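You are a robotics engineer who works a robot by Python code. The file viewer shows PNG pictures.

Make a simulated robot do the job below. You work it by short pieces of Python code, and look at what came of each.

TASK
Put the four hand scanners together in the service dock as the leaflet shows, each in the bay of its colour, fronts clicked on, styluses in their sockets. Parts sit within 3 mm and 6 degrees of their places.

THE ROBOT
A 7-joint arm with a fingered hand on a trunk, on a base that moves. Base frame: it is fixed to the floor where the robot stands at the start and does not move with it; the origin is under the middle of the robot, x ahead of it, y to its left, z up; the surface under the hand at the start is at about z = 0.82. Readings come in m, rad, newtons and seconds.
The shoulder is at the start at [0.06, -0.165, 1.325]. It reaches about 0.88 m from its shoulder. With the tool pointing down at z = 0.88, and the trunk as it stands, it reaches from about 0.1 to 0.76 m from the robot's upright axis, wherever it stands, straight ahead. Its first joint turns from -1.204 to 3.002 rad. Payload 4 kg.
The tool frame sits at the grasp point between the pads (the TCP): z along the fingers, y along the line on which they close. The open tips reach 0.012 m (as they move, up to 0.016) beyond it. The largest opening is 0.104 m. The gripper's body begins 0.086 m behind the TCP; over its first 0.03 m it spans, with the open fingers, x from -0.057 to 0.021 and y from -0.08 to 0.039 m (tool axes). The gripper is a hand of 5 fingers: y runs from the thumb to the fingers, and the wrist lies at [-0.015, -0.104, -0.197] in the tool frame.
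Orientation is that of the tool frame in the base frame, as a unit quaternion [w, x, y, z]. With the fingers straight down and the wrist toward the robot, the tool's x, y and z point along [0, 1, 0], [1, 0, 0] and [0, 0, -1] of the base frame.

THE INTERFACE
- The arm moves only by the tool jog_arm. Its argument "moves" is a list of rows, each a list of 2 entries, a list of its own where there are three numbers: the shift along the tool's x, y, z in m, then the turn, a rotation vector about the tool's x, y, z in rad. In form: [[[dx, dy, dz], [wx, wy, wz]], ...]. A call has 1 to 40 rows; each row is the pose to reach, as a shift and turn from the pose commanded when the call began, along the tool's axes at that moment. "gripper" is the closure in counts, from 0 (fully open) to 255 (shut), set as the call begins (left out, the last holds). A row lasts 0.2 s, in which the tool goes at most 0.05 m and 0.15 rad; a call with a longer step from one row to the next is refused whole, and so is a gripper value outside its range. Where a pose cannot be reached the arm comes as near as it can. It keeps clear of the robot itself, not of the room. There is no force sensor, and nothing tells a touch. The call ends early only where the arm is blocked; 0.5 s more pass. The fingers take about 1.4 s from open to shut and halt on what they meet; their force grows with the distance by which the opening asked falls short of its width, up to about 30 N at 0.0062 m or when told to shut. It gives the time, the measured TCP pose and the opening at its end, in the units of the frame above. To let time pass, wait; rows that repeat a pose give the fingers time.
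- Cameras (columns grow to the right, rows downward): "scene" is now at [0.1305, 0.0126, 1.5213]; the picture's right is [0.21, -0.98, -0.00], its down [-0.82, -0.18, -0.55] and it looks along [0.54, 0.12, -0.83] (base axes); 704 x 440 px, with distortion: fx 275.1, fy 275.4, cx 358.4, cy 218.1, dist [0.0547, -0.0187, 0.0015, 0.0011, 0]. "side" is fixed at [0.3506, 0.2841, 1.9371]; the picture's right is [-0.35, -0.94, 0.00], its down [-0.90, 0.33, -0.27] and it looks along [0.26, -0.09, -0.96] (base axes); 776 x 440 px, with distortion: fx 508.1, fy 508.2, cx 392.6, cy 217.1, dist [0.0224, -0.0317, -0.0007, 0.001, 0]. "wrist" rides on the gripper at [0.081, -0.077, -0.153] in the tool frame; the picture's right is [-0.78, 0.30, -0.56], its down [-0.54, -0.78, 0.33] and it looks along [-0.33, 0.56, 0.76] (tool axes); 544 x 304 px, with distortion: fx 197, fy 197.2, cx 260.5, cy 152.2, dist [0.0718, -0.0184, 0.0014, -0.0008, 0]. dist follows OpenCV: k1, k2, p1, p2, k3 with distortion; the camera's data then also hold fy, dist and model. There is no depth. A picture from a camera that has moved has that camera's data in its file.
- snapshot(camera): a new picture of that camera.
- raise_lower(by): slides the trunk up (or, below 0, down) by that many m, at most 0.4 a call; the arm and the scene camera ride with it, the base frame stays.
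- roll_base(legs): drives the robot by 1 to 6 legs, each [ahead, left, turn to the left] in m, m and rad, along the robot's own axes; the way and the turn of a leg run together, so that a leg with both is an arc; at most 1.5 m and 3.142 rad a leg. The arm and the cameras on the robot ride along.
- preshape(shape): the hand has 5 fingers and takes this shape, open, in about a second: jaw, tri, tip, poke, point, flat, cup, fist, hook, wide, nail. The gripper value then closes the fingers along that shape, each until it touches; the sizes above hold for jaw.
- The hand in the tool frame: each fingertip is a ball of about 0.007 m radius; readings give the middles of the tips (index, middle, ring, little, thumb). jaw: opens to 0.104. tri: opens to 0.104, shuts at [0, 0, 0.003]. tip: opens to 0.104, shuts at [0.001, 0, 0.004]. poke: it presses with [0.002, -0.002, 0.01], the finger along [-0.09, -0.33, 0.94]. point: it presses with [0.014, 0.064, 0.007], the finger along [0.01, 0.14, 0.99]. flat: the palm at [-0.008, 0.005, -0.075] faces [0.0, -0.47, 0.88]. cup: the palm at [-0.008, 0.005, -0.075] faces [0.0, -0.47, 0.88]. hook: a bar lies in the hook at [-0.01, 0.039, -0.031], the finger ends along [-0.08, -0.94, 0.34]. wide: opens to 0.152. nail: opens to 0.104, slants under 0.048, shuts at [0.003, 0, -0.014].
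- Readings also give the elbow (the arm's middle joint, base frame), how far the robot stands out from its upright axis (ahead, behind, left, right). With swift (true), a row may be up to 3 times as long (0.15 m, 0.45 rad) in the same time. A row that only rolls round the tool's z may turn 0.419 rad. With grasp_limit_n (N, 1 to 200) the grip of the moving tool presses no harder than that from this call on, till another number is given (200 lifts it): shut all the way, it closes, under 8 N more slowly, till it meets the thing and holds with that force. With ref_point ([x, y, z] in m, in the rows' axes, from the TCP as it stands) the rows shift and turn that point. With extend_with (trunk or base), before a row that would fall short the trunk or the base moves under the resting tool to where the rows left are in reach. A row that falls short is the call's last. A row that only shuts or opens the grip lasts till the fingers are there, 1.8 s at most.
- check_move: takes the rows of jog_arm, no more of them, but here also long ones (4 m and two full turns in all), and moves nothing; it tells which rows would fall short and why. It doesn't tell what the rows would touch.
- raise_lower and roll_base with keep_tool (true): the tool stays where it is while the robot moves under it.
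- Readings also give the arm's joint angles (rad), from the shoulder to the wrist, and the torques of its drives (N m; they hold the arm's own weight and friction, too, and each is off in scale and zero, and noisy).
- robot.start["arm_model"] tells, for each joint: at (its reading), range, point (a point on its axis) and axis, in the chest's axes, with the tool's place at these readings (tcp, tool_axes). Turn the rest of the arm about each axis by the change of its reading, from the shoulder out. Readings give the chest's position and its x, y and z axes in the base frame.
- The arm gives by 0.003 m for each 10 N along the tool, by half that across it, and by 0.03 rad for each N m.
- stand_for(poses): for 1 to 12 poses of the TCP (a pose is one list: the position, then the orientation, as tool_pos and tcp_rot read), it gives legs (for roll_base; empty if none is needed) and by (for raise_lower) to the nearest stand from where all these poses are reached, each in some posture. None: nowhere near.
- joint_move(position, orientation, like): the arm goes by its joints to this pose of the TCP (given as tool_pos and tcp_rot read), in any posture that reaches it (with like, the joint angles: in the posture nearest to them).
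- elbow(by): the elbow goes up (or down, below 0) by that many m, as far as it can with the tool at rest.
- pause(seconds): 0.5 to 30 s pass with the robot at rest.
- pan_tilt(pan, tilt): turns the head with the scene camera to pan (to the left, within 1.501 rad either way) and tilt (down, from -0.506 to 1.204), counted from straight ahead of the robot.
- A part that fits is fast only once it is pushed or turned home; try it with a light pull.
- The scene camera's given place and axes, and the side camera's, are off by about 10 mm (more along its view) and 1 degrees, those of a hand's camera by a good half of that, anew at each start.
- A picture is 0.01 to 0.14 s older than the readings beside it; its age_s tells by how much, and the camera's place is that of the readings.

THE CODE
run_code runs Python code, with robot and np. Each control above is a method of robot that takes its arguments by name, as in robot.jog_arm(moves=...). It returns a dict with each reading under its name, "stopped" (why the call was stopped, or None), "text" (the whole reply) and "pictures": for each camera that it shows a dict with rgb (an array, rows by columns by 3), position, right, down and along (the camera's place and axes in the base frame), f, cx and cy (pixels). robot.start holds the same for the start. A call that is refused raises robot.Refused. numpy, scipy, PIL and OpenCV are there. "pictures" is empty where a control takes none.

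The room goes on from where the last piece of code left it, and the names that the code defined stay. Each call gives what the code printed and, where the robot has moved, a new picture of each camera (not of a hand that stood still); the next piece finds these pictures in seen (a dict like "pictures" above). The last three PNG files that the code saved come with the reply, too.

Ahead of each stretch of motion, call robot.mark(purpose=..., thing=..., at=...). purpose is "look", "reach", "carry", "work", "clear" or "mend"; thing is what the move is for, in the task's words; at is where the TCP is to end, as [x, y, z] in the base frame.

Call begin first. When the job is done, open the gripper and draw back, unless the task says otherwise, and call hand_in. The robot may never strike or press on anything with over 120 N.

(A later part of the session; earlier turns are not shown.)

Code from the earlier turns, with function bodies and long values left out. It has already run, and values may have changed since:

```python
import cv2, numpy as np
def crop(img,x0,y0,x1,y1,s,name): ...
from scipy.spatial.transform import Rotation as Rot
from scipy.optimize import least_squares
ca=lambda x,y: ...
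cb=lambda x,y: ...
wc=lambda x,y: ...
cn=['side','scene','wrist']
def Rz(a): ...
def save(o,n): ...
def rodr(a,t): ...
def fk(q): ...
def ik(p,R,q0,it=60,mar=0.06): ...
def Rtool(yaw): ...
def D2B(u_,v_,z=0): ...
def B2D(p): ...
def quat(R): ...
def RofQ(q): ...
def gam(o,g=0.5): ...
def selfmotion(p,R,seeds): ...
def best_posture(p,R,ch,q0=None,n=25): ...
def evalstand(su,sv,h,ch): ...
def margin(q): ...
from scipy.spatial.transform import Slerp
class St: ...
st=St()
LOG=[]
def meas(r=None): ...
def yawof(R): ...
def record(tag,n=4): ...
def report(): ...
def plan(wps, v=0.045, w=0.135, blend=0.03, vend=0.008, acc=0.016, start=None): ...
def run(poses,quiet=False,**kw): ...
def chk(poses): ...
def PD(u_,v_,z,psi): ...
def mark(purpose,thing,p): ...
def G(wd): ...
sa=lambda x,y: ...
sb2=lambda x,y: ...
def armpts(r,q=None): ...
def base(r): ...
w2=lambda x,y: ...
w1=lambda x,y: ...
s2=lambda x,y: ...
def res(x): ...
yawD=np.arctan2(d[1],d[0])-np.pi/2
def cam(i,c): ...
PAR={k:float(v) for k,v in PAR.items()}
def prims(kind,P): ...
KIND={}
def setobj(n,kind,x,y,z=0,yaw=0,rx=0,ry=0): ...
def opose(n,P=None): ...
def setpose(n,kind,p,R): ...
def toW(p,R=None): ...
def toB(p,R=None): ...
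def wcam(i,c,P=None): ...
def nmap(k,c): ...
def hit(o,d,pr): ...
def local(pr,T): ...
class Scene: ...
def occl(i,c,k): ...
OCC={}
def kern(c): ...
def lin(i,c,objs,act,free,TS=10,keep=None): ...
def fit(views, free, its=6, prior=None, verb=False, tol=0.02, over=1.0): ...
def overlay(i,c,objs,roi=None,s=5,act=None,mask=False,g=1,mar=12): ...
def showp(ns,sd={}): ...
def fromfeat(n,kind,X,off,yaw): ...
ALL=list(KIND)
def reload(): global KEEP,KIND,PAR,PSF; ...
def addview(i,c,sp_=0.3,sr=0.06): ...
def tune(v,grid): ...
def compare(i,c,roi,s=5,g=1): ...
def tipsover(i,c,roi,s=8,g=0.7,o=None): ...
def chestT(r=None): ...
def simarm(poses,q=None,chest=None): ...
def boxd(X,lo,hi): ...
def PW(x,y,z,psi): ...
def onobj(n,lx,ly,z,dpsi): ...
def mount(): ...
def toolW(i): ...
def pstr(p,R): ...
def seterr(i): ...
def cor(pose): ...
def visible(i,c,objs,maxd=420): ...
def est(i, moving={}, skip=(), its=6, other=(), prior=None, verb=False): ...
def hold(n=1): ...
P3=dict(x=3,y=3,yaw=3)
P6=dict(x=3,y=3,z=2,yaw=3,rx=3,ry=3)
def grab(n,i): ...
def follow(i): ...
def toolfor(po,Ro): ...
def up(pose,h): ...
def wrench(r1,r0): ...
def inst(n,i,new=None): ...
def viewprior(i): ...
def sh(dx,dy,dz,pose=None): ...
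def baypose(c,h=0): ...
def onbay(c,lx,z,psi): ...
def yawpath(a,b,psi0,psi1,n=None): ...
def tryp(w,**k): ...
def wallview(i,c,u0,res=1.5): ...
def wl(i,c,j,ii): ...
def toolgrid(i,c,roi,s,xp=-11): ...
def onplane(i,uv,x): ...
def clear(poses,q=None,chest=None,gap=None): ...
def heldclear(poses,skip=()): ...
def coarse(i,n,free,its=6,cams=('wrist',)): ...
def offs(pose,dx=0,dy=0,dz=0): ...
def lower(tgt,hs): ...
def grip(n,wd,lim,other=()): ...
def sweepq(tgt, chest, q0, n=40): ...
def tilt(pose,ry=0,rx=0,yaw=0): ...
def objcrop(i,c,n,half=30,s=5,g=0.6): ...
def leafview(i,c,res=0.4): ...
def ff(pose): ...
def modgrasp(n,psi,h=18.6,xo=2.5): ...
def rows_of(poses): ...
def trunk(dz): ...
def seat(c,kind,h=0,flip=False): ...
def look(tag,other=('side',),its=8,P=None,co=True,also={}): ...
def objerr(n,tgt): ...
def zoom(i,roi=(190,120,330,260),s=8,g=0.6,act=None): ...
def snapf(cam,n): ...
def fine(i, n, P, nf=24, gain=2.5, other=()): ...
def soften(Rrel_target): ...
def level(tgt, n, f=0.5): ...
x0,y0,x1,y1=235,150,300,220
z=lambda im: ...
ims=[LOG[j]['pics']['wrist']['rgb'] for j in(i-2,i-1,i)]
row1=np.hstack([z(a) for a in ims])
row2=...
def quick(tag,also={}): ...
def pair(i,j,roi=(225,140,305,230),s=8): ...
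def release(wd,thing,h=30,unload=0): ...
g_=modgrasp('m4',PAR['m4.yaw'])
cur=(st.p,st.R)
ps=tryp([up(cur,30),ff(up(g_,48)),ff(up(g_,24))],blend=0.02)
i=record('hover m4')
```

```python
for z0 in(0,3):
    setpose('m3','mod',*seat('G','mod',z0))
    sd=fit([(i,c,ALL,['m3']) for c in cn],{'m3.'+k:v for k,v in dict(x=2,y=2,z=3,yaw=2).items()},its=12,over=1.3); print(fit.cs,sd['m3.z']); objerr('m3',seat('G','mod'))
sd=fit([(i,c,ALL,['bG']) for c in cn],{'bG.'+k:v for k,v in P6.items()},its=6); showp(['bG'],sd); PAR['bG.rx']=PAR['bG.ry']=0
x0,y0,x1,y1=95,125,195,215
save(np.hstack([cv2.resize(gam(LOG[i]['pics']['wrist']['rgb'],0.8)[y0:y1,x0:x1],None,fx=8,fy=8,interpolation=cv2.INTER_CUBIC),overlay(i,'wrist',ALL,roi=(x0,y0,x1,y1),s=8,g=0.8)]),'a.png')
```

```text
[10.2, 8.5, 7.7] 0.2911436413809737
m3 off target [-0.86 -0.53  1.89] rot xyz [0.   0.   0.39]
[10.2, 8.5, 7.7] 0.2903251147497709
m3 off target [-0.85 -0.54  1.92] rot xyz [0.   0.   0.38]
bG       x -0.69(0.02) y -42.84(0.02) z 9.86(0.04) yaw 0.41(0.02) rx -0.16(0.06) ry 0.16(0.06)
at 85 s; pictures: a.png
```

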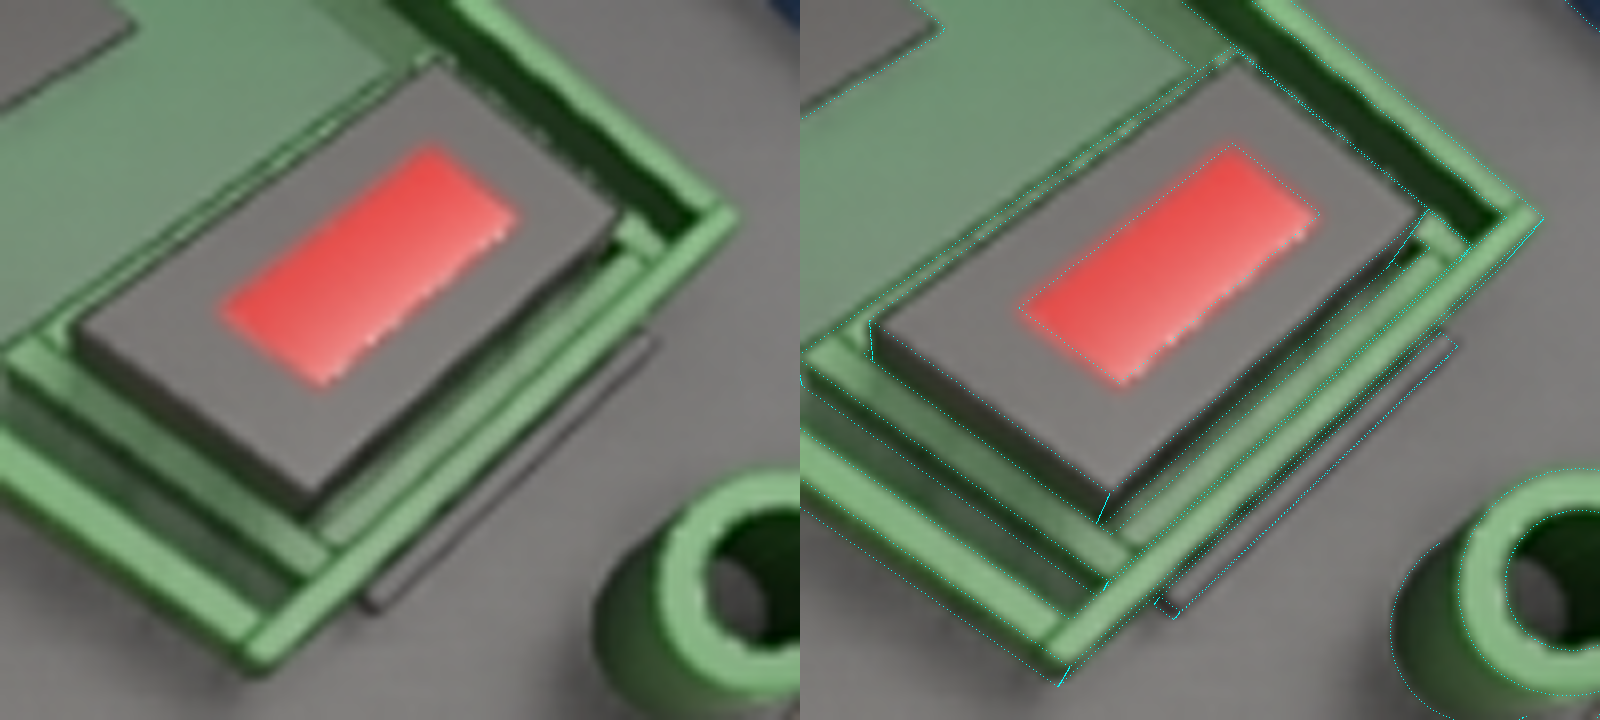

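```python
def pickmod(n,psi,c):
    g_=modgrasp(n,psi,18.8); mark('reach','scan module',g_[0])
    run(plan([cor(g_)],vend=0.004,acc=0.006)); i=grip(n,0.029,10); return i
def carrymod(n,c,h1=55,via=[],flip=False):
    st.rel0=(st.rel[0]+[0.2,-0.6,0.2],st.rel[1]); st.rel=st.rel0
    tg=toolfor(*seat(c,'mod',flip=flip)); cur=(st.p,st.R)
    ps=tryp([up(cur,h1)]+via+[ff(up(tg,42)),ff(up(tg,16))],blend=0.025,acc=0.013,vend=0.006); heldclear(ps)
    return ps,tg
i=pickmod('m4',102.2,'Y'); ps,tg=carrymod('m4','Y')
if abs(st.rel[0][0]+2.5)<2 and st.r['finger_gap']>0.03:
    mark('carry','scan module',tg[0]); run(ps); i=quick('over pocket Y',also={'bY':dict(x=1,y=1,yaw=1)})
    save(fine(i,'m4',dict(x=1,y=1.2,z=0.4,yaw=1.5,rx=1.2,ry=1.2)),'a.png'); objerr('m4',seat('Y','mod')); save(pair(i-1,i),'b.png')
```

```text
t=86.5 stopped None | dock [148.8   3.8 839.5] yaw 102.46 err mm [ 1.  -1.2 -2.3] rot err deg [-0.08  0.36 -0.04] gap 0.0463
  q [0.757, 1.398, -1.361, 1.698, 2.107, -0.714, -1.389] tau [6.78, 9.63, 4.6, 1.32, 0.38, 0.2, -0.02] elbow [ 0.005 -0.291  1.215]
t=87.8 stopped None | dock [148.8   3.8 839.7] yaw 102.35 err mm [ 1.  -1.2 -2.1] rot err deg [-0.08  0.36 -0.15] gap 0.0316
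  q [0.757, 1.398, -1.36, 1.698, 2.107, -0.716, -1.388] tau [6.74, 9.21, 4.45, 1.25, 0.36, 0.13, -0.03] elbow [ 0.005 -0.291  1.215]
[[0.0066, 0.0246, 0.0039], [-0.0105, 0.0226, 0.0038], [-0.0281, 0.018, 0.0006], [-0.0432, 0.0203, -0.0114], [0.0005, -0.0239, 0.0029]]
fit [5.9] step 0.14 view corr [-0.48  0.39  0.24  0.   -0.12 -0.08] | tool [147.21   5.33 840.03] yaw 102.33 tilt [-0.22  0.26]
m4       x 149.35(0.13) y 6.47(0.24) z 0.00 yaw 100.29(0.71) rx 0.00 ry 0.00
fit [5.8] step 0.02 view corr [-0.5   0.4   0.24  0.01 -0.13 -0.07] | tool [147.21   5.35 840.04] yaw 102.33 tilt [-0.22  0.24]
m4       x 149.43(0.22) y 6.51(0.35) z 0.33(0.44) yaw 100.24(0.58) rx -0.76(0.53) ry -0.09(0.46)
in hand [-2.51  0.71 18.69] [87.91 -0.27 -1.04]
sim ok True q_end [ 0.76  1.84 -1.67  1.93  2.56 -0.55 -1.86] margin 0.30 maxstep 0.16 elbow [ -84. -352. 1318.] {'leaflet': (67, 'thumb'), 'styl': (84, 'wrist')}
9 every row is in reach

held {'dock': 17.5, 'bY': 5.7}
t=90.7 stopped None | dock [  53.5 -133.2  867. ] yaw 92.91 err mm [-0.   0.2 -2.2] rot err deg [ 0.12  0.57 -0.02] gap 0.0308
  q [0.84, 1.841, -1.723, 1.939, 2.505, -0.571, -1.803] tau [1.07, 8.88, 3.12, 0.31, 0.18, -0.23, 0.01] elbow [-0.09  -0.357  1.312]
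fit [7.7] step 0.02 view corr [-0.99 -0.12  0.1  -0.   -0.04 -0.01] | tool [  53.86 -132.    867.68] yaw 92.86 tilt [-0.2   1.57]
bY       x -2.33(0.02) y -133.51(0.02) z 10.00 yaw 0.67(0.02) rx 0.00 ry 0.00
arm err [ 0.35  1.36 -1.56]
[6.3]
m4       x 56.34(0.28) y -132.55(0.43) z 27.97(0.37) yaw 91.99(0.73) rx -0.07(0.82) ry 0.08(0.91)
in hand [-2.96 -0.63 18.63] [ 8.914e+01 -7.000e-02 -1.650e+00]
m4 off target [ 1.78  0.3  15.17] rot xyz [-0.08 -0.07  1.33]
at 91 s; pictures: scene, wrist, side, a.png, b.png
```

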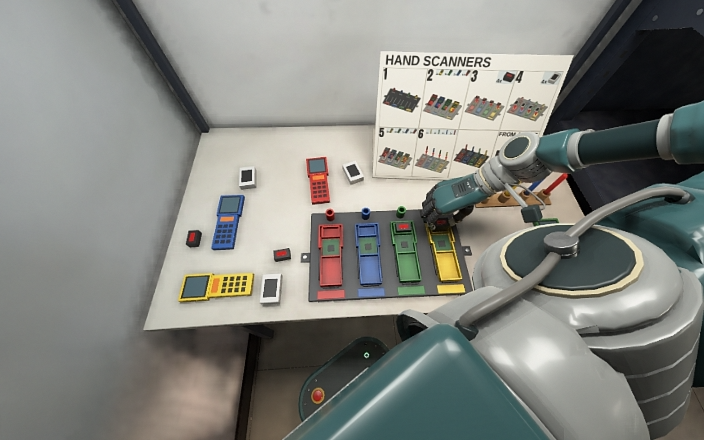

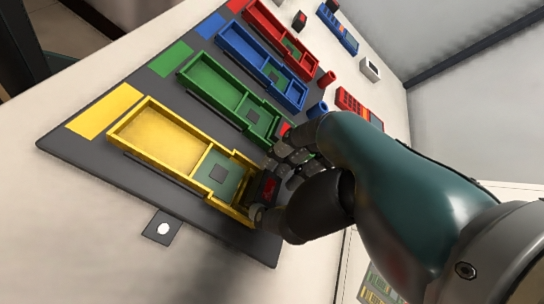

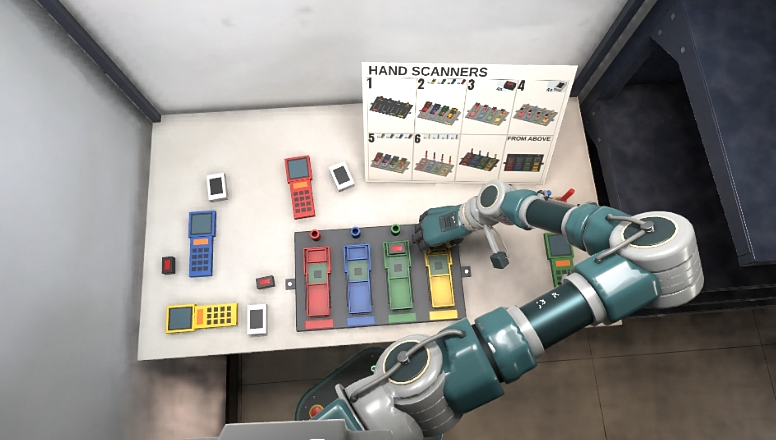

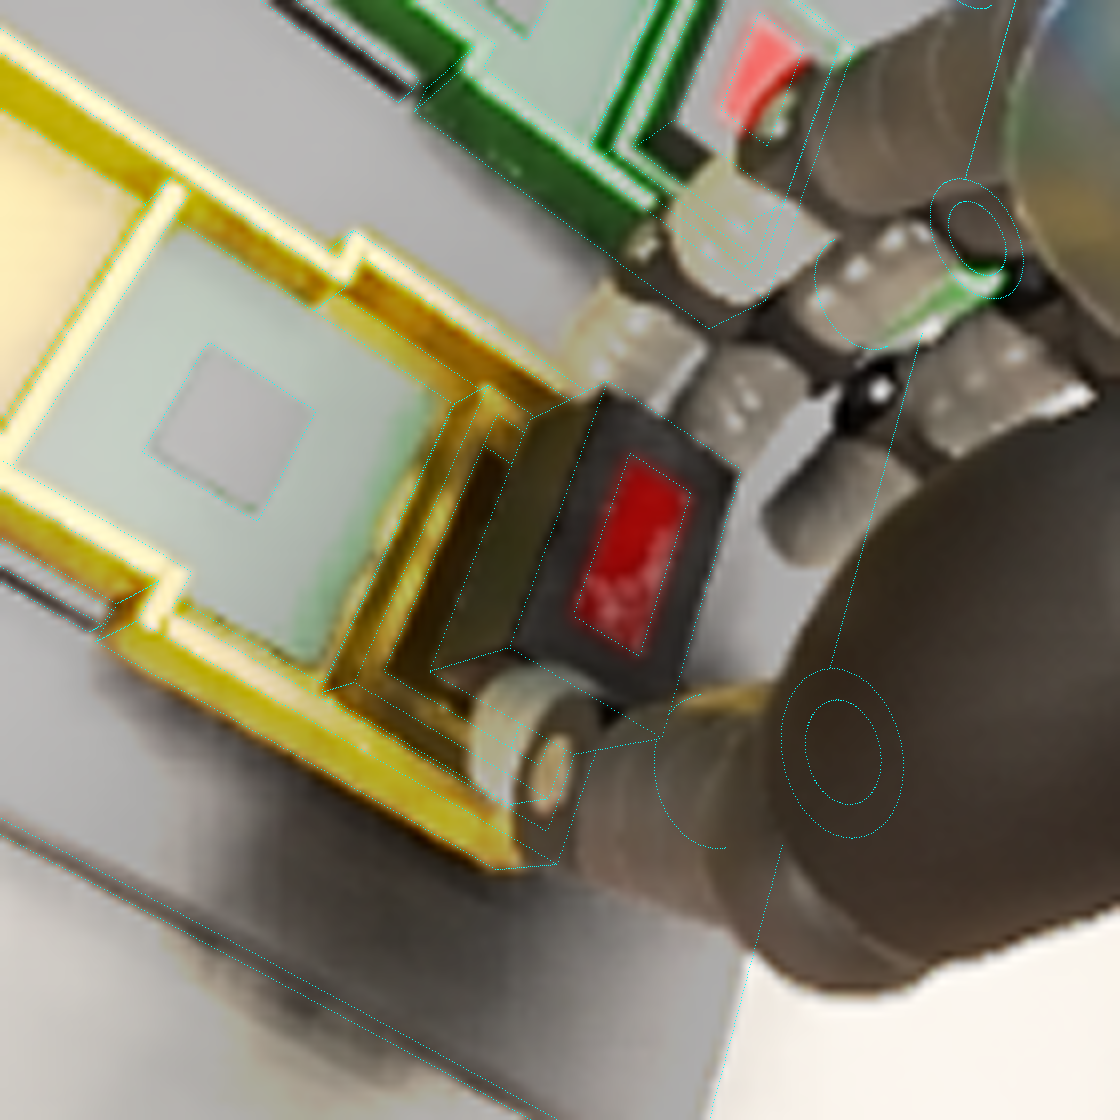

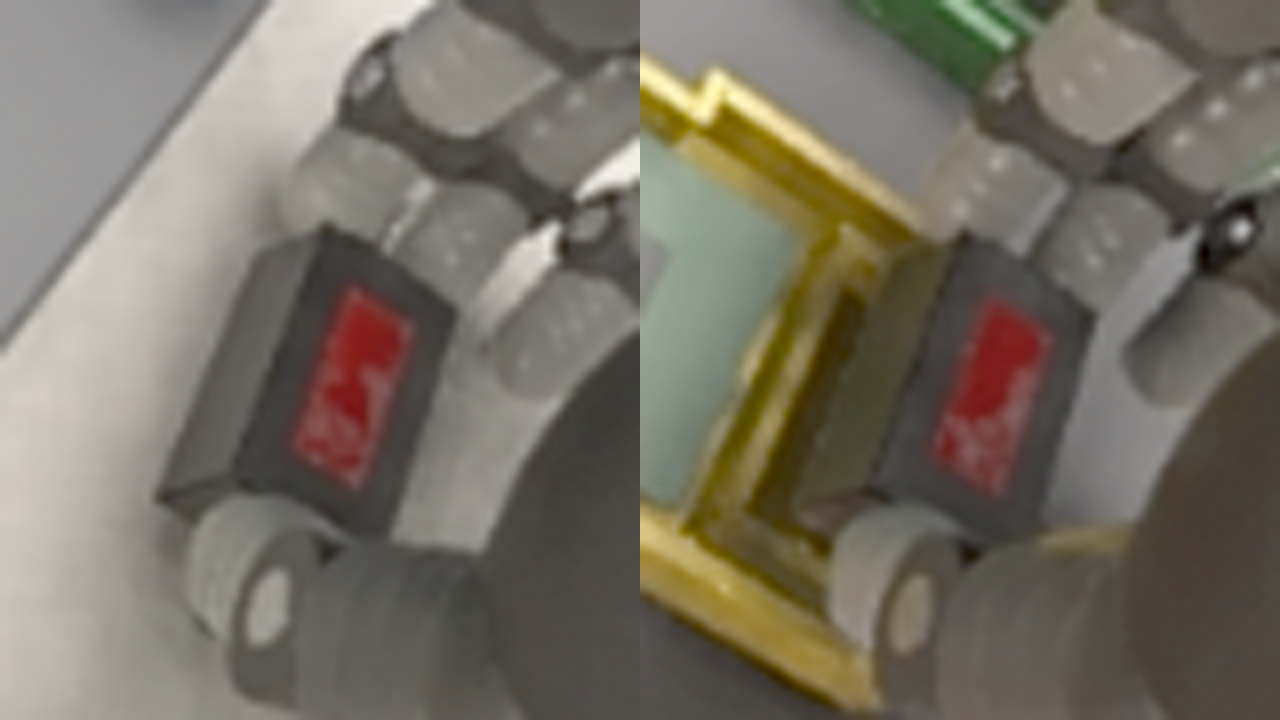

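```python
def shift_in_image(i,j,n):
    # how the held part's top moved in the wrist picture between two stops (px), and the same in tool x, y (mm)
    k=wcam(j,'wrist'); p,R=toolW(j); pr=prims(KIND[n],PAR)[0]; T=np.array([[0,0,1],[1,0,1],[1,1,1],[0,1,1]],float); X=(local(pr,T)@st.rel[1].T+st.rel[0])@R.T+p
    m=np.zeros(k.img.shape[:2],np.uint8); cv2.fillConvexPoly(m,k.proj(X).round().astype(np.int32),1); m=cv2.erode(m,np.ones((3,3),np.uint8))>0; m&=~OCC[j,'wrist']
    def f(a):
        a=cv2.GaussianBlur(a.astype(np.float32),(0,0),0.7); return (a[...,0]-a[...,1]) if KIND[n]=='mod' else a.mean(2)
    A=f(LOG[i]['pics']['wrist']['rgb']);B=f(LOG[j]['pics']['wrist']['rgb']); yy,xx=np.nonzero(m)
    from scipy.ndimage import map_coordinates
    s=least_squares(lambda x:map_coordinates(B,[yy+x[1],xx+x[0]],order=3)*x[2]+x[3]-A[yy,xx],[0.01,0.01,1,0],diff_step=None,x_scale=[1,1,.1,5])
    c=X.mean(0); J=np.stack([k.proj(c+R[:,a])-k.proj(c) for a in(0,1)],1); d=np.linalg.solve(J,s.x[:2]); print('image shift px',s.x[:2].round(2),'tool xy',d.round(2)); return d
print(shift_in_image(i-1,i,'m4'))
T=level(seat('Y','mod'),'m4')
run(lower(T,[13,10.8])); i=quick('rim pocket Y'); d=shift_in_image(i-1,i,'m4'); st.rel=(st.rel[0]+[d[0],d[1],0],st.rel[1]); follow(i); objerr('m4',seat('Y','mod'))
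```

```text
image shift px [-0.02  0.74] tool xy [-0.22 -0.67]
[-0.22480423 -0.67281791]
t=91.6 stopped None | dock [  52.8 -133.6  863.6] yaw 91.99 err mm [ 1.  -0.  -1.3] rot err deg [0.03 0.06 0.06] gap 0.0304
  q [0.845, 1.84, -1.745, 1.944, 2.524, -0.539, -1.822] tau [0.66, 8.76, 2.56, 0.75, 0.13, -0.09, -0.03] elbow [-0.087 -0.356  1.313]
fit [7.6] step 0.02 view corr [-0.41  0.01  1.47  0.03 -0.02  0.03] | tool [  52.61 -132.44  863.59] yaw 91.83 tilt [-0.13  1.12]
arm err [ 0.86  1.19 -1.27]
image shift px [-0.01  0.03] tool xy [ 0.   -0.03]
m4 off target [ 0.66 -0.2  11.11] rot xyz [-0.03 -0.52  0.3 ]
at 92 s; pictures: scene, wrist, side
```

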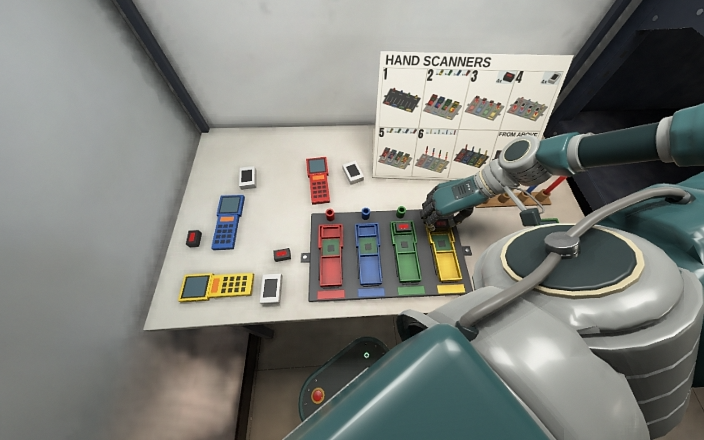

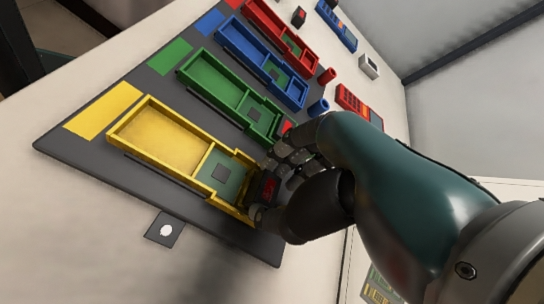

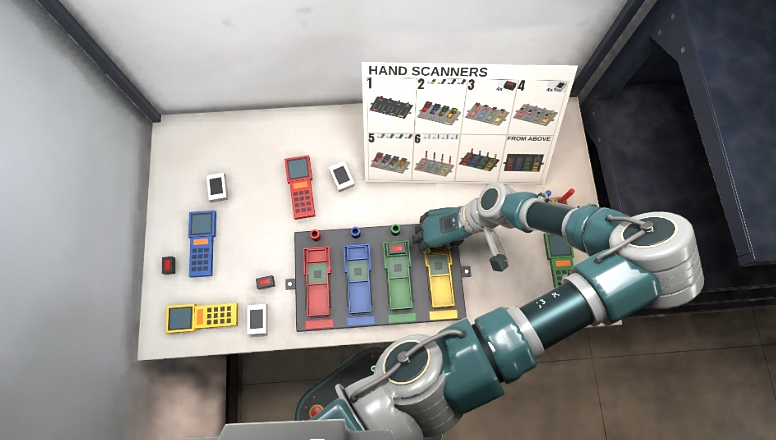

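```python
def insert(dx,dy,dz,tag,n,tgt,also={}):
    run([sh(dx,dy,-0.4),sh(dx,dy,-dz*0.45),sh(dx,dy,-dz*0.8),sh(dx,dy,-dz)]); z0=toolW(len(LOG)-1)[0][2]
    i=quick(tag,also); print('went down %.1f of %.1f'%(z0-toolW(i)[0][2],dz)); shift_in_image(i-1,i,n); objerr(n,tgt()); wrench(st.r,LOG[i-1]['r']); save(pair(i-1,i),'a.png'); return i
i=insert(-0.55,0,5.6,'in pocket Y','m4',lambda:seat('Y','mod'))
```

```text
t=92.9 stopped None | dock [  51.8 -133.5  857.4] yaw 91.99 err mm [ 0.6  0.1 -1.9] rot err deg [0.03 0.06 0.06] gap 0.0306
  q [0.848, 1.827, -1.763, 1.936, 2.534, -0.531, -1.838] tau [0.67, 9.44, 2.55, 0.26, 0.2, -0.21, -0.04] elbow [-0.086 -0.353  1.309]
fit [7.8] step 0.02 view corr [-0.44  0.    0.82  0.02 -0.06 -0.07] | tool [  51.67 -132.35  857.98] yaw 91.85 tilt [-0.14  1.09]
arm err [ 0.47  1.28 -1.29]
went down 5.6 of 5.6
image shift px [-0.19 -0.15] tool xy [0.25 0.02]
m4 off target [-0.27 -0.11  5.5 ] rot xyz [-0.04 -0.56  0.32]
F [-0.5  2.2 -0.7] M [-0.55 -0.15 -0.05] | F only [ 0.2  1.3 -1.8]
at 93 s; pictures: scene, wrist, side, a.png
```

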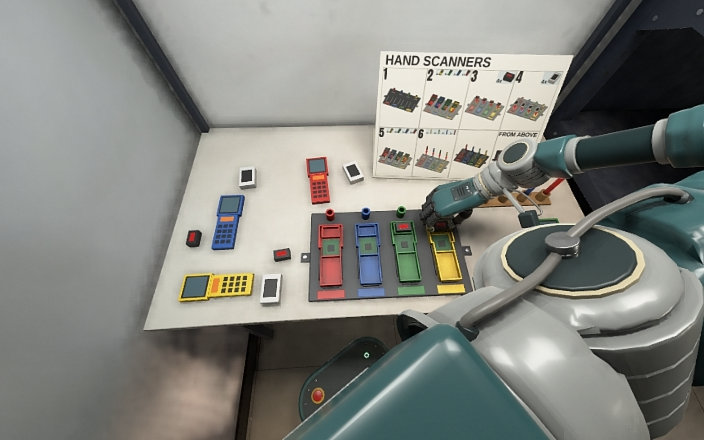

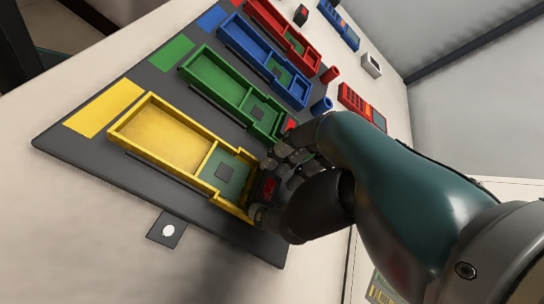

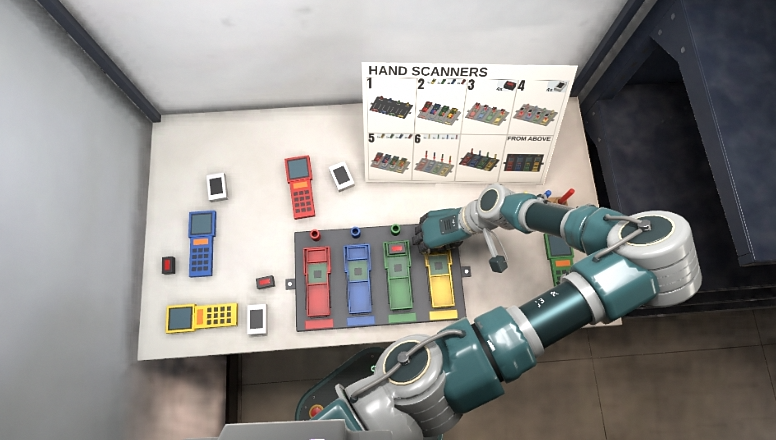

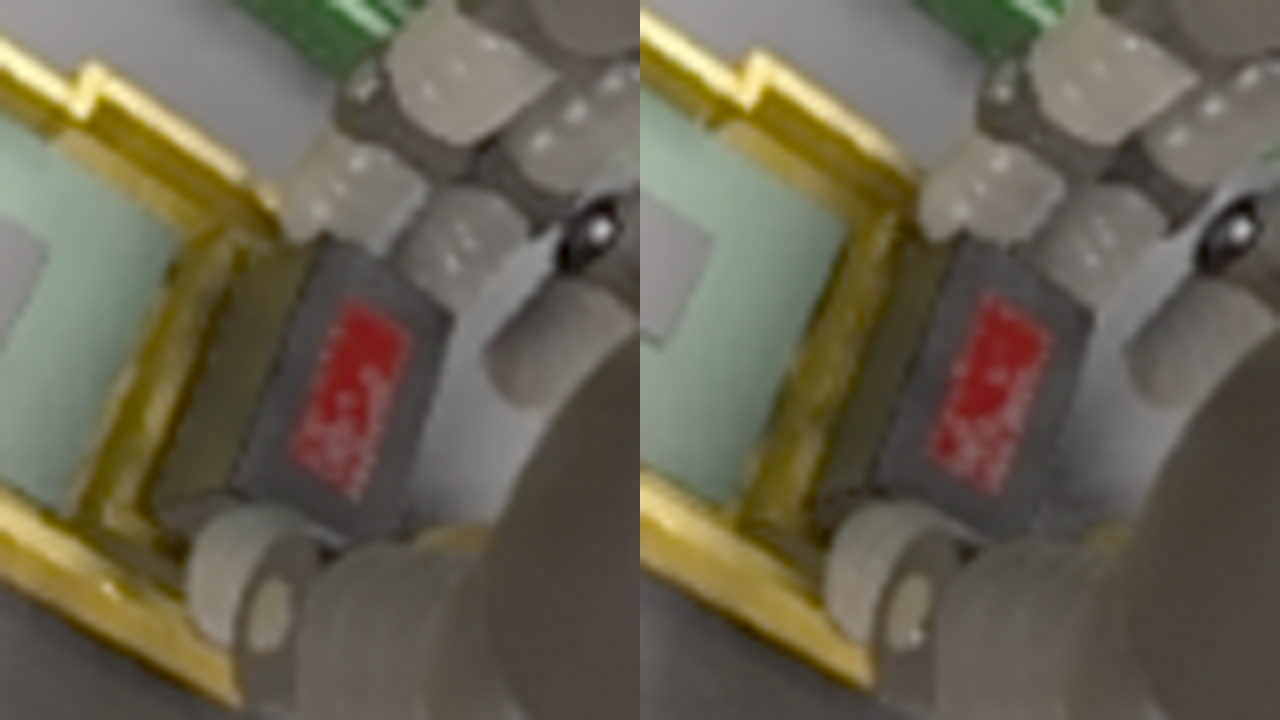

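```python
g_=modgrasp('m2',PAR['m2.yaw']); cur=(st.p,st.R)
release(0.046,'scan module',unload=0.3); setpose('m4','mod',*seat('Y','mod',1.5))
ps=tryp([up(cur,28),PW(30,60,886,94),ff(up(g_,45)),ff(up(g_,24))],blend=0.025)
mark('reach','scan module',g_[0]); run(ps); i=record('hover m2'); est(i,{'m2':P3}); seterr(i); print(Rz(-yawD)@st.ep*1000)
def survey(i,pairs,cams=('side','scene'),zfree=True):
    fr={}; act=['dock']
    for n,c,kind in pairs:
        fr.update({n+'.'+k:v for k,v in dict(x=1.5,y=1.5,yaw=2).items()}); act.append(n)
        if zfree and kind!='back': fr[n+'.z']=3
    fr.update(addview(i,'scene',0.6,0.15))
    sd=fit([(i,c,ALL,act) for c in cams],fr,its=8,over=1.25); print(fit.cs)
    for n,c,kind in pairs:
        t_=baypose(c) if kind=='back' else seat(c,kind); p,R=opose(n); a=np.degrees(Rot.from_matrix(R@t_[1].T).as_rotvec()); a[2]=(a[2]+90)%180-90
        print(n,c,(p-t_[0]).round(2),'yaw %.2f'%a[2],'sd z %.2f'%sd.get(n+'.z',0))
survey(i,[('bG','G','back'),('bY','Y','back'),('m3','G','mod'),('m4','Y','mod')])
```

```text
sim ok True q_end [ 0.73  0.88 -1.25  2.04  0.98 -0.84 -0.04] margin 0.29 maxstep 0.34 elbow [  46. -170. 1099.] {'styl': (88, 'wrist')}
13 every row is in reach

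t=98.0 stopped None | dock [  4.7 250.3 862.9] yaw 97.29 err mm [ 1.9  0.7 -1.2] rot err deg [ 0.29  0.3  -0.18] gap 0.0459
  q [0.761, 0.89, -1.293, 2.054, 0.97, -0.822, -0.009] tau [9.27, 3.78, 4.27, 4.07, -0.23, 0.88, 0.04] elbow [ 0.05  -0.169  1.105]
fit [7.9] step 0.04 view corr [-0.93 -0.1   0.54  0.07  0.05 -0.13] | tool [  3.71 250.33 863.84] yaw 97.16 tilt [0.36 0.3 ]
m2       x 4.77(0.13) y 250.73(0.18) z 0.00 yaw 98.53(0.67) rx 0.00 ry 0.00
[ 0.89230977  0.75314782 -0.26577214]
[8.2, 7.0]
bG G [0.89 0.79 0.09] yaw 0.46 sd z 0.00
bY Y [-0.43  0.65  0.27] yaw 1.35 sd z 0.00
m3 G [-0.93 -0.9   2.03] yaw 0.65 sd z 2.07
m4 Y [-0.42 -0.72  1.03] yaw -0.55 sd z 2.03
at 98 s; pictures: scene, wrist, side
```

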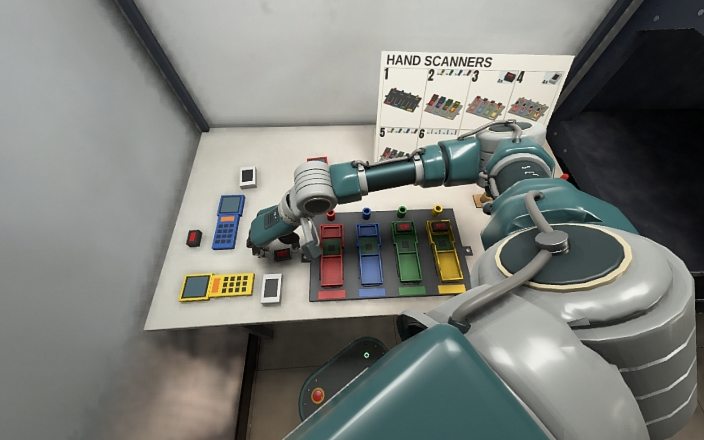

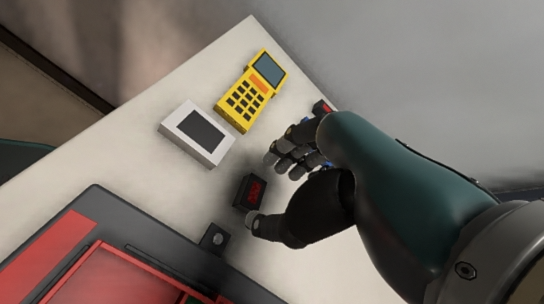

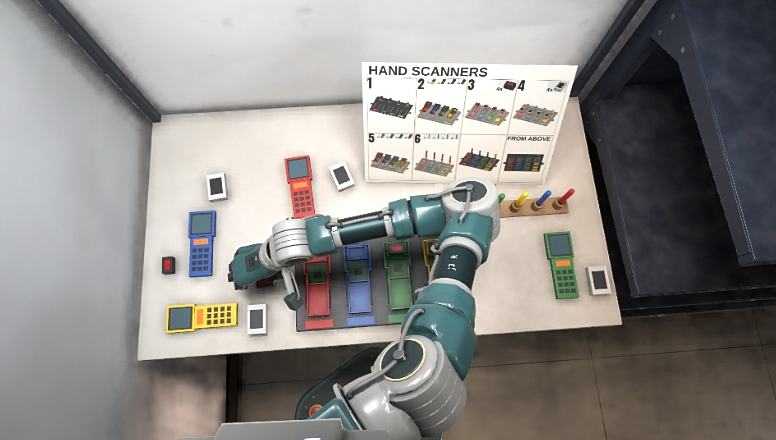

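```python
def grip(n,wd,lim,other=()):
    r=run(hold(1),gripper=G(wd),grasp_limit_n=lim); print(r['fingertips']); i=record('grip '+n,6); addview(i,'wrist')
    coarse(i,n,P3); est(i,{n:P3},its=4); est(i,{n:dict(x=1,y=1,z=0.5,yaw=1)},other=other,its=4); grab(n,i); seterr(i); return i
def blend_rel(i,n,rel_grip):
    # mean of the hover fit and of (grip fit + picture shift)
    d=shift_in_image(i-1,i,n); a=rel_grip[0]+[d[0],d[1],0]; print('grip+shift',a.round(2),'hover',st.rel[0].round(2))
    st.rel=((a+st.rel[0])/2,Slerp([0,1],Rot.from_matrix([rel_grip[1],st.rel[1]]))(0.6).as_matrix()); follow(i)
i=pickmod('m2',98.0,'B'); rg=st.rel; ps,tg=carrymod('m2','B',h1=48)
if abs(st.rel[0][0]+2.5)<2 and st.r['finger_gap']>0.03:
    mark('carry','scan module',tg[0]); run(ps); i=quick('over pocket B',also={'bB':dict(x=1,y=1,yaw=1)})
    save(fine(i,'m2',dict(x=1,y=1.2,z=0.4,yaw=1.5,rx=1.2,ry=1.2)),'a.png'); blend_rel(i,'m2',rg); objerr('m2',seat('B','mod'))
```

```text
t=99.1 stopped None | dock [  3.  249.8 839.2] yaw 98.10 err mm [ 1.6  0.1 -0.9] rot err deg [ 0.14  0.25 -0.22] gap 0.0459
  q [0.733, 0.867, -1.314, 2.005, 0.949, -0.789, -0.042] tau [9.38, 2.89, 4.06, 4.03, -0.06, 0.87, -0.06] elbow [ 0.05  -0.166  1.098]
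t=100.4 stopped None | dock [  3.1 249.8 839.4] yaw 97.99 err mm [ 1.7  0.2 -0.7] rot err deg [ 0.14  0.25 -0.33] gap 0.0317
  q [0.733, 0.869, -1.314, 2.005, 0.948, -0.789, -0.042] tau [9.66, 3.51, 3.99, 4.16, -0.14, 0.78, -0.05] elbow [ 0.05  -0.166  1.098]
[[0.0064, 0.023, 0.0036], [-0.0113, 0.0241, 0.0045], [-0.0275, 0.0177, -0.0004], [-0.0424, 0.0198, -0.012], [-0.0004, -0.0231, 0.0023]]
fit [7.6] step 0.16 view corr [ 0.13 -0.27  0.92  0.07 -0.04  0.04] | tool [  2.53 250.15 840.49] yaw 97.93 tilt [-0.14 -0.14]
m2       x 4.66(0.12) y 251.00(0.28) z 0.00 yaw 97.73(0.81) rx 0.00 ry 0.00
fit [7.6] step 0.04 view corr [ 0.14 -0.27  1.07  0.05 -0.05  0.05] | tool [  2.54 250.09 840.61] yaw 97.94 tilt [-0.17 -0.14]
m2       x 4.64(0.25) y 250.93(0.38) z 0.47(0.43) yaw 97.56(0.65) rx 0.00 ry 0.00
in hand [-2.16  0.6  19.14] [89.62 -0.19  0.12]
sim ok True q_end [ 0.63  1.52 -1.33  2.14  1.5  -0.43 -0.57] margin 0.30 maxstep 0.16 elbow [ -18. -314. 1240.] {}
10 every row is in reach

held {'dock': 17.5, 'bB': 5.7}
t=102.9 stopped None | dock [ 54.4  44.6 867.4] yaw 90.49 err mm [ 1.3 -0.7 -2. ] rot err deg [ 0.25  0.48 -0.04] gap 0.0316
  q [0.597, 1.517, -1.293, 2.14, 1.503, -0.429, -0.576] tau [4.98, 9.95, 3.77, 2.54, -0.07, 0.62, 0.02] elbow [-0.018 -0.31   1.24 ]
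fit [6.9] step 0.05 view corr [-1.29  0.18  0.22  0.09 -0.08  0.05] | tool [ 54.22  44.78 868.15] yaw 90.51 tilt [0.11 0.24]
bB       x -2.53(0.03) y 45.56(0.03) z 9.81 yaw 0.17(0.03) rx 0.00 ry 0.00
arm err [ 1.1  -0.43 -1.29]
[5.7]
m2       x 56.34(0.30) y 44.71(0.35) z 27.89(0.37) yaw 91.40(0.75) rx 0.55(0.84) ry 0.58(0.88)
in hand [-2.19 -0.13 19.25] [90.88  0.7   0.31]
image shift px [-0.07  0.11] tool xy [ 0.04 -0.14]
grip+shift [-2.12  0.46 19.14] hover [-2.19 -0.13 19.25]
m2 off target [ 1.92 -0.72 15.34] rot xyz [-0.24  0.47  0.72]
at 103 s; pictures: scene, wrist, side, a.png
```

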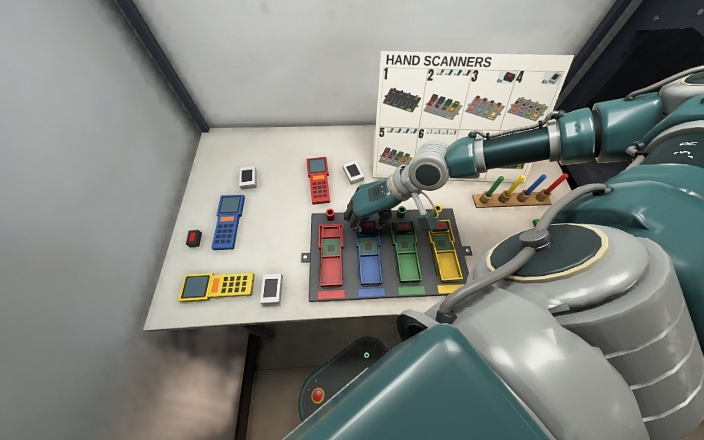

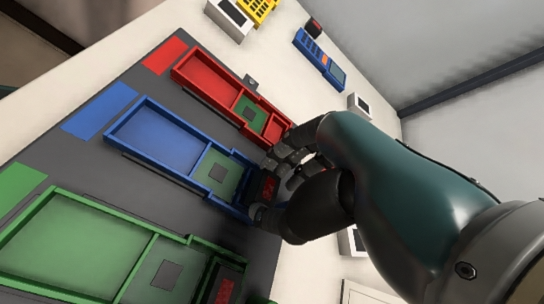

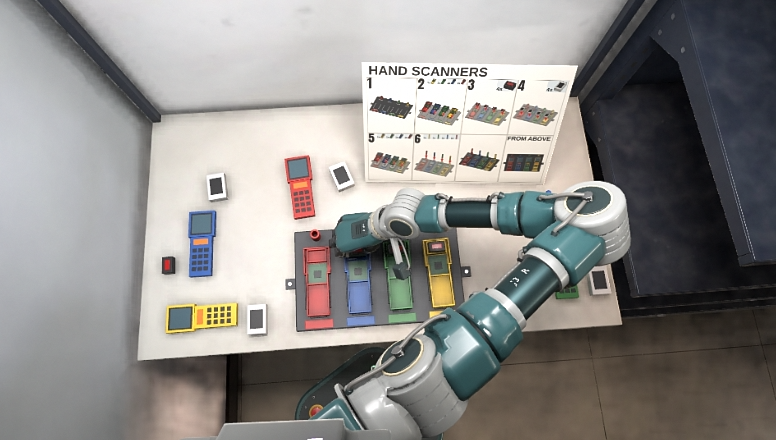

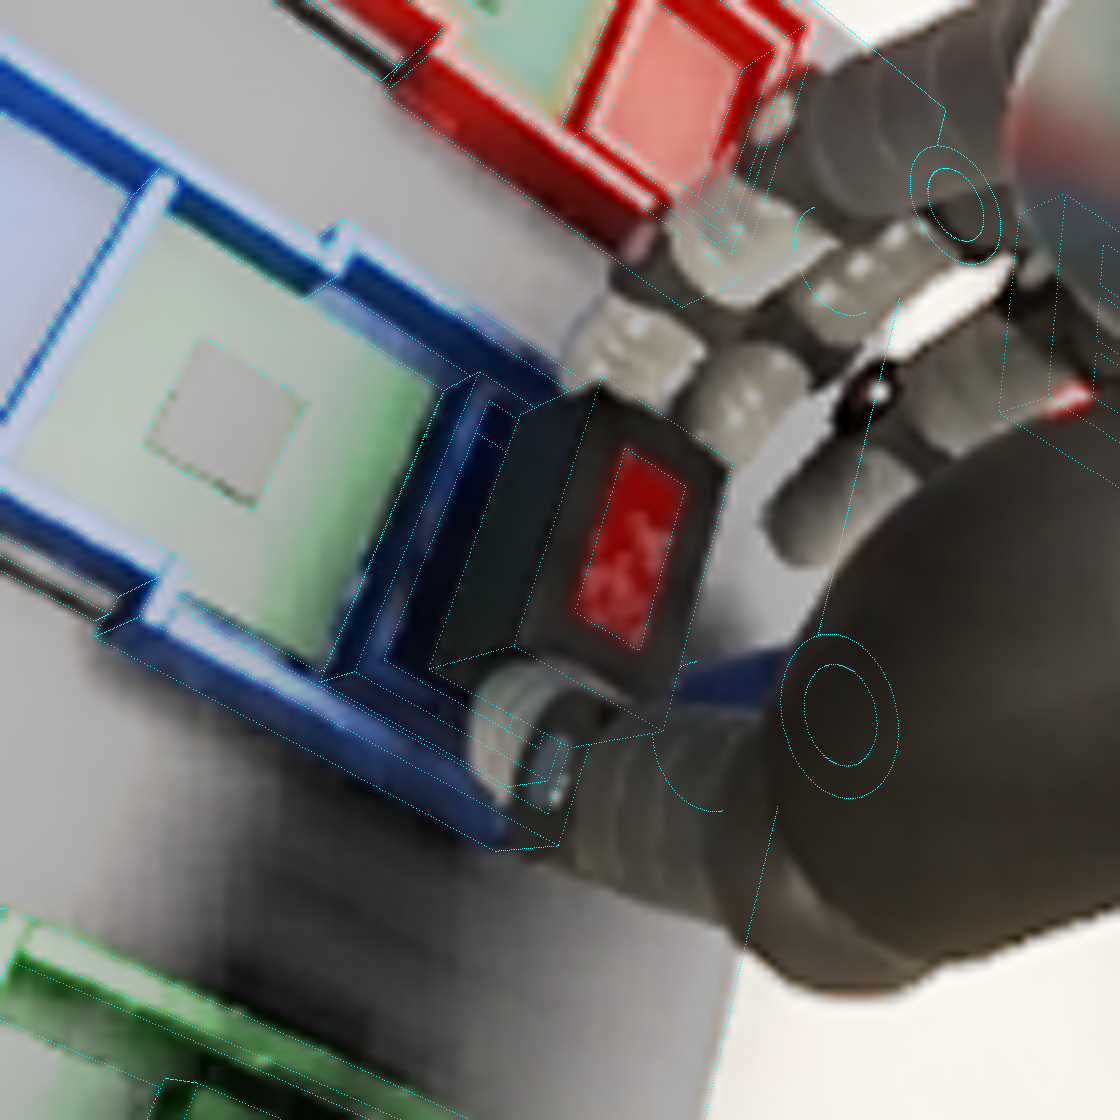

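```python
FF=Rz(yawD)@np.array([0.8,0.6,-1.3])/1000
def rim_and_in(n,c,kind,hs,ztcp,flip=False,maxoff=1.0):
    tgt=lambda:seat(c,kind,flip=flip)
    run(lower(level(tgt(),n),hs)); i=quick('rim %s %s'%(kind,c)); d=shift_in_image(i-1,i,n); st.rel=(st.rel[0]+[d[0],d[1],0],st.rel[1]); follow(i); objerr(n,tgt())
    e=(opose(n)[0]-tgt()[0])[:2]
    if abs(e).max()>maxoff or abs(d).max()>0.6: print('not centred, waiting'); return i
    return insert(-0.85*e[0],-0.85*e[1],toolW(i)[0][2]-ztcp,'in %s %s'%(kind,c),n,tgt)
i=rim_and_in('m2','B','mod',[13,10.8],858.0)
```

```text
t=104.0 stopped None | dock [ 52.7  46.7 863.1] yaw 90.02 err mm [ 1.6  0.7 -1.8] rot err deg [0.29 0.39 0.03] gap 0.0316
  q [0.586, 1.51, -1.3, 2.147, 1.438, -0.412, -0.52] tau [4.93, 9.33, 3.65, 2.48, -0.01, 0.7, -0.08] elbow [-0.018 -0.313  1.231]
fit [6.8] step 0.01 view corr [-0.18  0.66 -0.02 -0.11 -0.09 -0.1 ] | tool [ 51.42  46.01 864.01] yaw 90.01 tilt [ 0.1 -0.2]
arm err [ 0.3   0.1  -0.88]
image shift px [-0.02 -0.03] tool xy [0.03 0.01]
m2 off target [-0.76  0.49 11.22] rot xyz [-0.25  0.03  0.22]
t=105.2 stopped None | dock [ 52.6  46.  859.1] yaw 90.02 err mm [0.8 0.5 0.2] rot err deg [0.29 0.39 0.03] gap 0.0316
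  q [0.579, 1.499, -1.306, 2.135, 1.433, -0.405, -0.524] tau [4.38, 9.86, 3.48, 2.43, -0.01, 0.72, -0.07] elbow [-0.015 -0.313  1.234]
fit [6.7] step 0.02 view corr [ 0.56  1.05  0.64 -0.13 -0.08 -0.01] | tool [ 51.73  46.15 858.71] yaw 90.00 tilt [ 0.13 -0.2 ]
arm err [-0.03  0.66 -0.17]
went down 5.3 of 6.0
image shift px [0.03 0.02] tool xy [-0.04 -0.01]
m2 off target [-0.45  0.65  5.92] rot xyz [-0.21  0.03  0.21]
F [ 1.   1.9 -0.2] M [-0.36  0.22  0.16] | F only [ 0.1  0.4 -0.1]
at 105 s; pictures: scene, wrist, side, a.png
```

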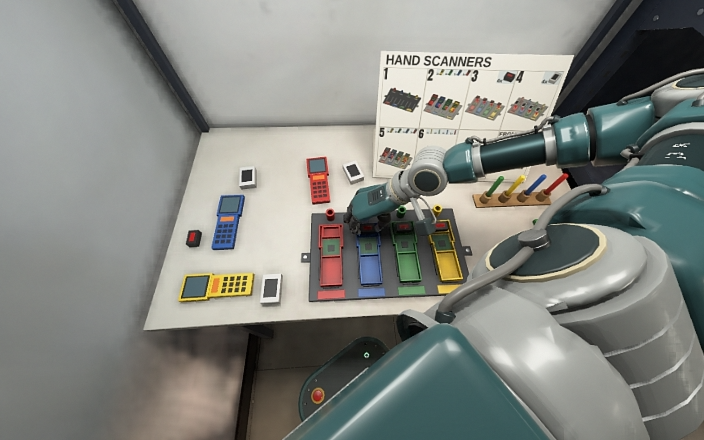

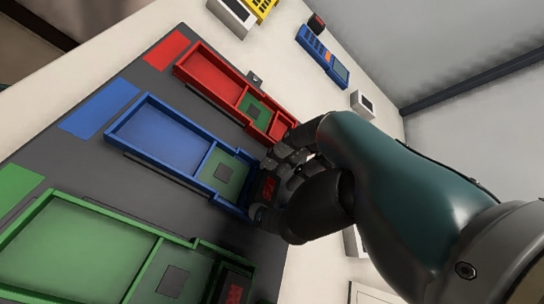

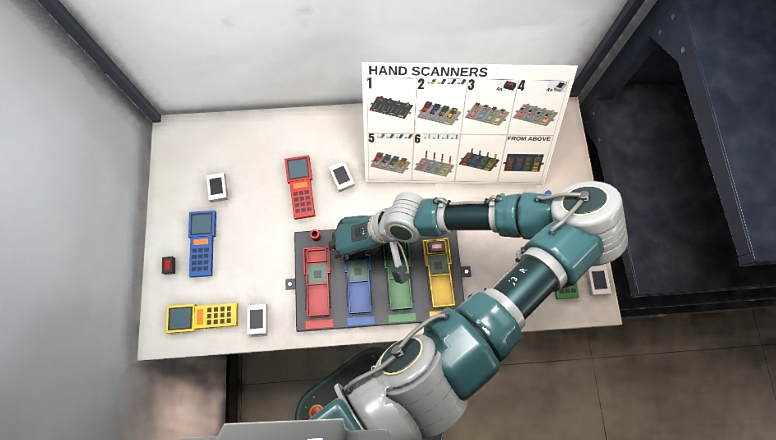

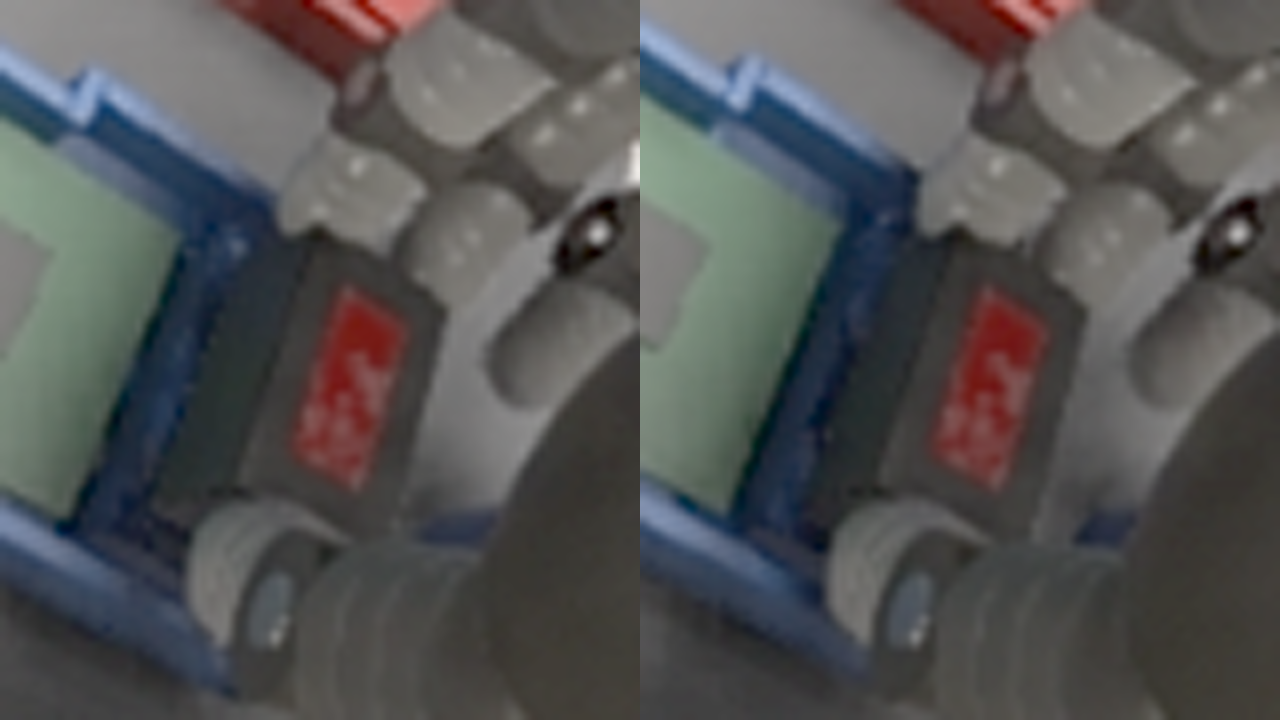

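```python
def wallviewL(i,c,v0,res=1.2):
    k=wcam(i,c); uu,zz=np.meshgrid(np.arange(-350,450,res),np.arange(1350,800,-res)); X=np.stack([uu,np.full(uu.shape,v0),zz],-1); uv=k.proj(X).astype(np.float32); uv[(X-k.C)@k.R[:,2]<20]=-10
    return cv2.remap(k.img,uv[...,0],uv[...,1],cv2.INTER_LINEAR).mean(2).astype(np.float32)
o=[]
for j,c in[(0,'side'),(0,'scene'),(2,'scene'),(2,'wrist'),(3,'wrist'),(20,'wrist')]:
    g_=wallviewL(j,c,535); h=cv2.GaussianBlur(g_,(0,0),3)-cv2.GaussianBlur(g_,(0,0),18); o.append(np.clip(128+h*28,0,255).astype(np.uint8))
save(np.vstack([np.hstack(o[:2]),np.hstack(o[2:4]),np.hstack(o[4:])]),'a.png')
def leanY(pose,deg): return (pose[0],pose[1]@Rot.from_euler('y',deg,degrees=True).as_matrix())
pc,Rc=chestT()
for dz in(0,-0.05):
  for psi,tl in[(181.6,0),(181.6,-8),(181.6,8),(1.6,0)]:
    t_=leanY(modgrasp('m1',psi),tl); s_,q=best_posture(Rc.T@(t_[0]-pc-[0,0,dz]),Rc.T@t_[1],pc[2]+dz,q0=np.array([1.2,0.3,-1.6,1.0,2,-1.3,-1.7]) if psi>90 else None,n=12)
    print(dz,psi,tl,round(s_,2),None if q is None else (q.round(2),toW(pc+[0,0,dz]+Rc@fk(q)[2][5]).round(0)))
k=wcam(len(LOG)-1,'side'); crop(gam(LOG[-1]['pics']['side']['rgb'],0.8),325,195,435,295,10,'b.png')
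```

```text
0 181.6 0 -1 None
0 181.6 -8 -1 None
0 181.6 8 -1 None
0 1.6 0 0.37 (array([ 1.09, -0.03, -1.62,  1.18,  0.51, -1.55,  1.88]), array([ -46.,  448., 1037.]))
-0.05 181.6 0 -1 None
-0.05 181.6 -8 0.2 (array([ 1.27, -0.11, -1.55,  0.45,  2.02, -1.54, -2.16]), array([ 162.,  451., 1037.]))
-0.05 181.6 8 -1 None
-0.05 1.6 0 0.39 (array([ 1.25, -0.01, -1.7 ,  1.28,  0.69, -1.59,  1.94]), array([ -47.,  448., 1037.]))
at 105 s; pictures: a.png, b.png
```

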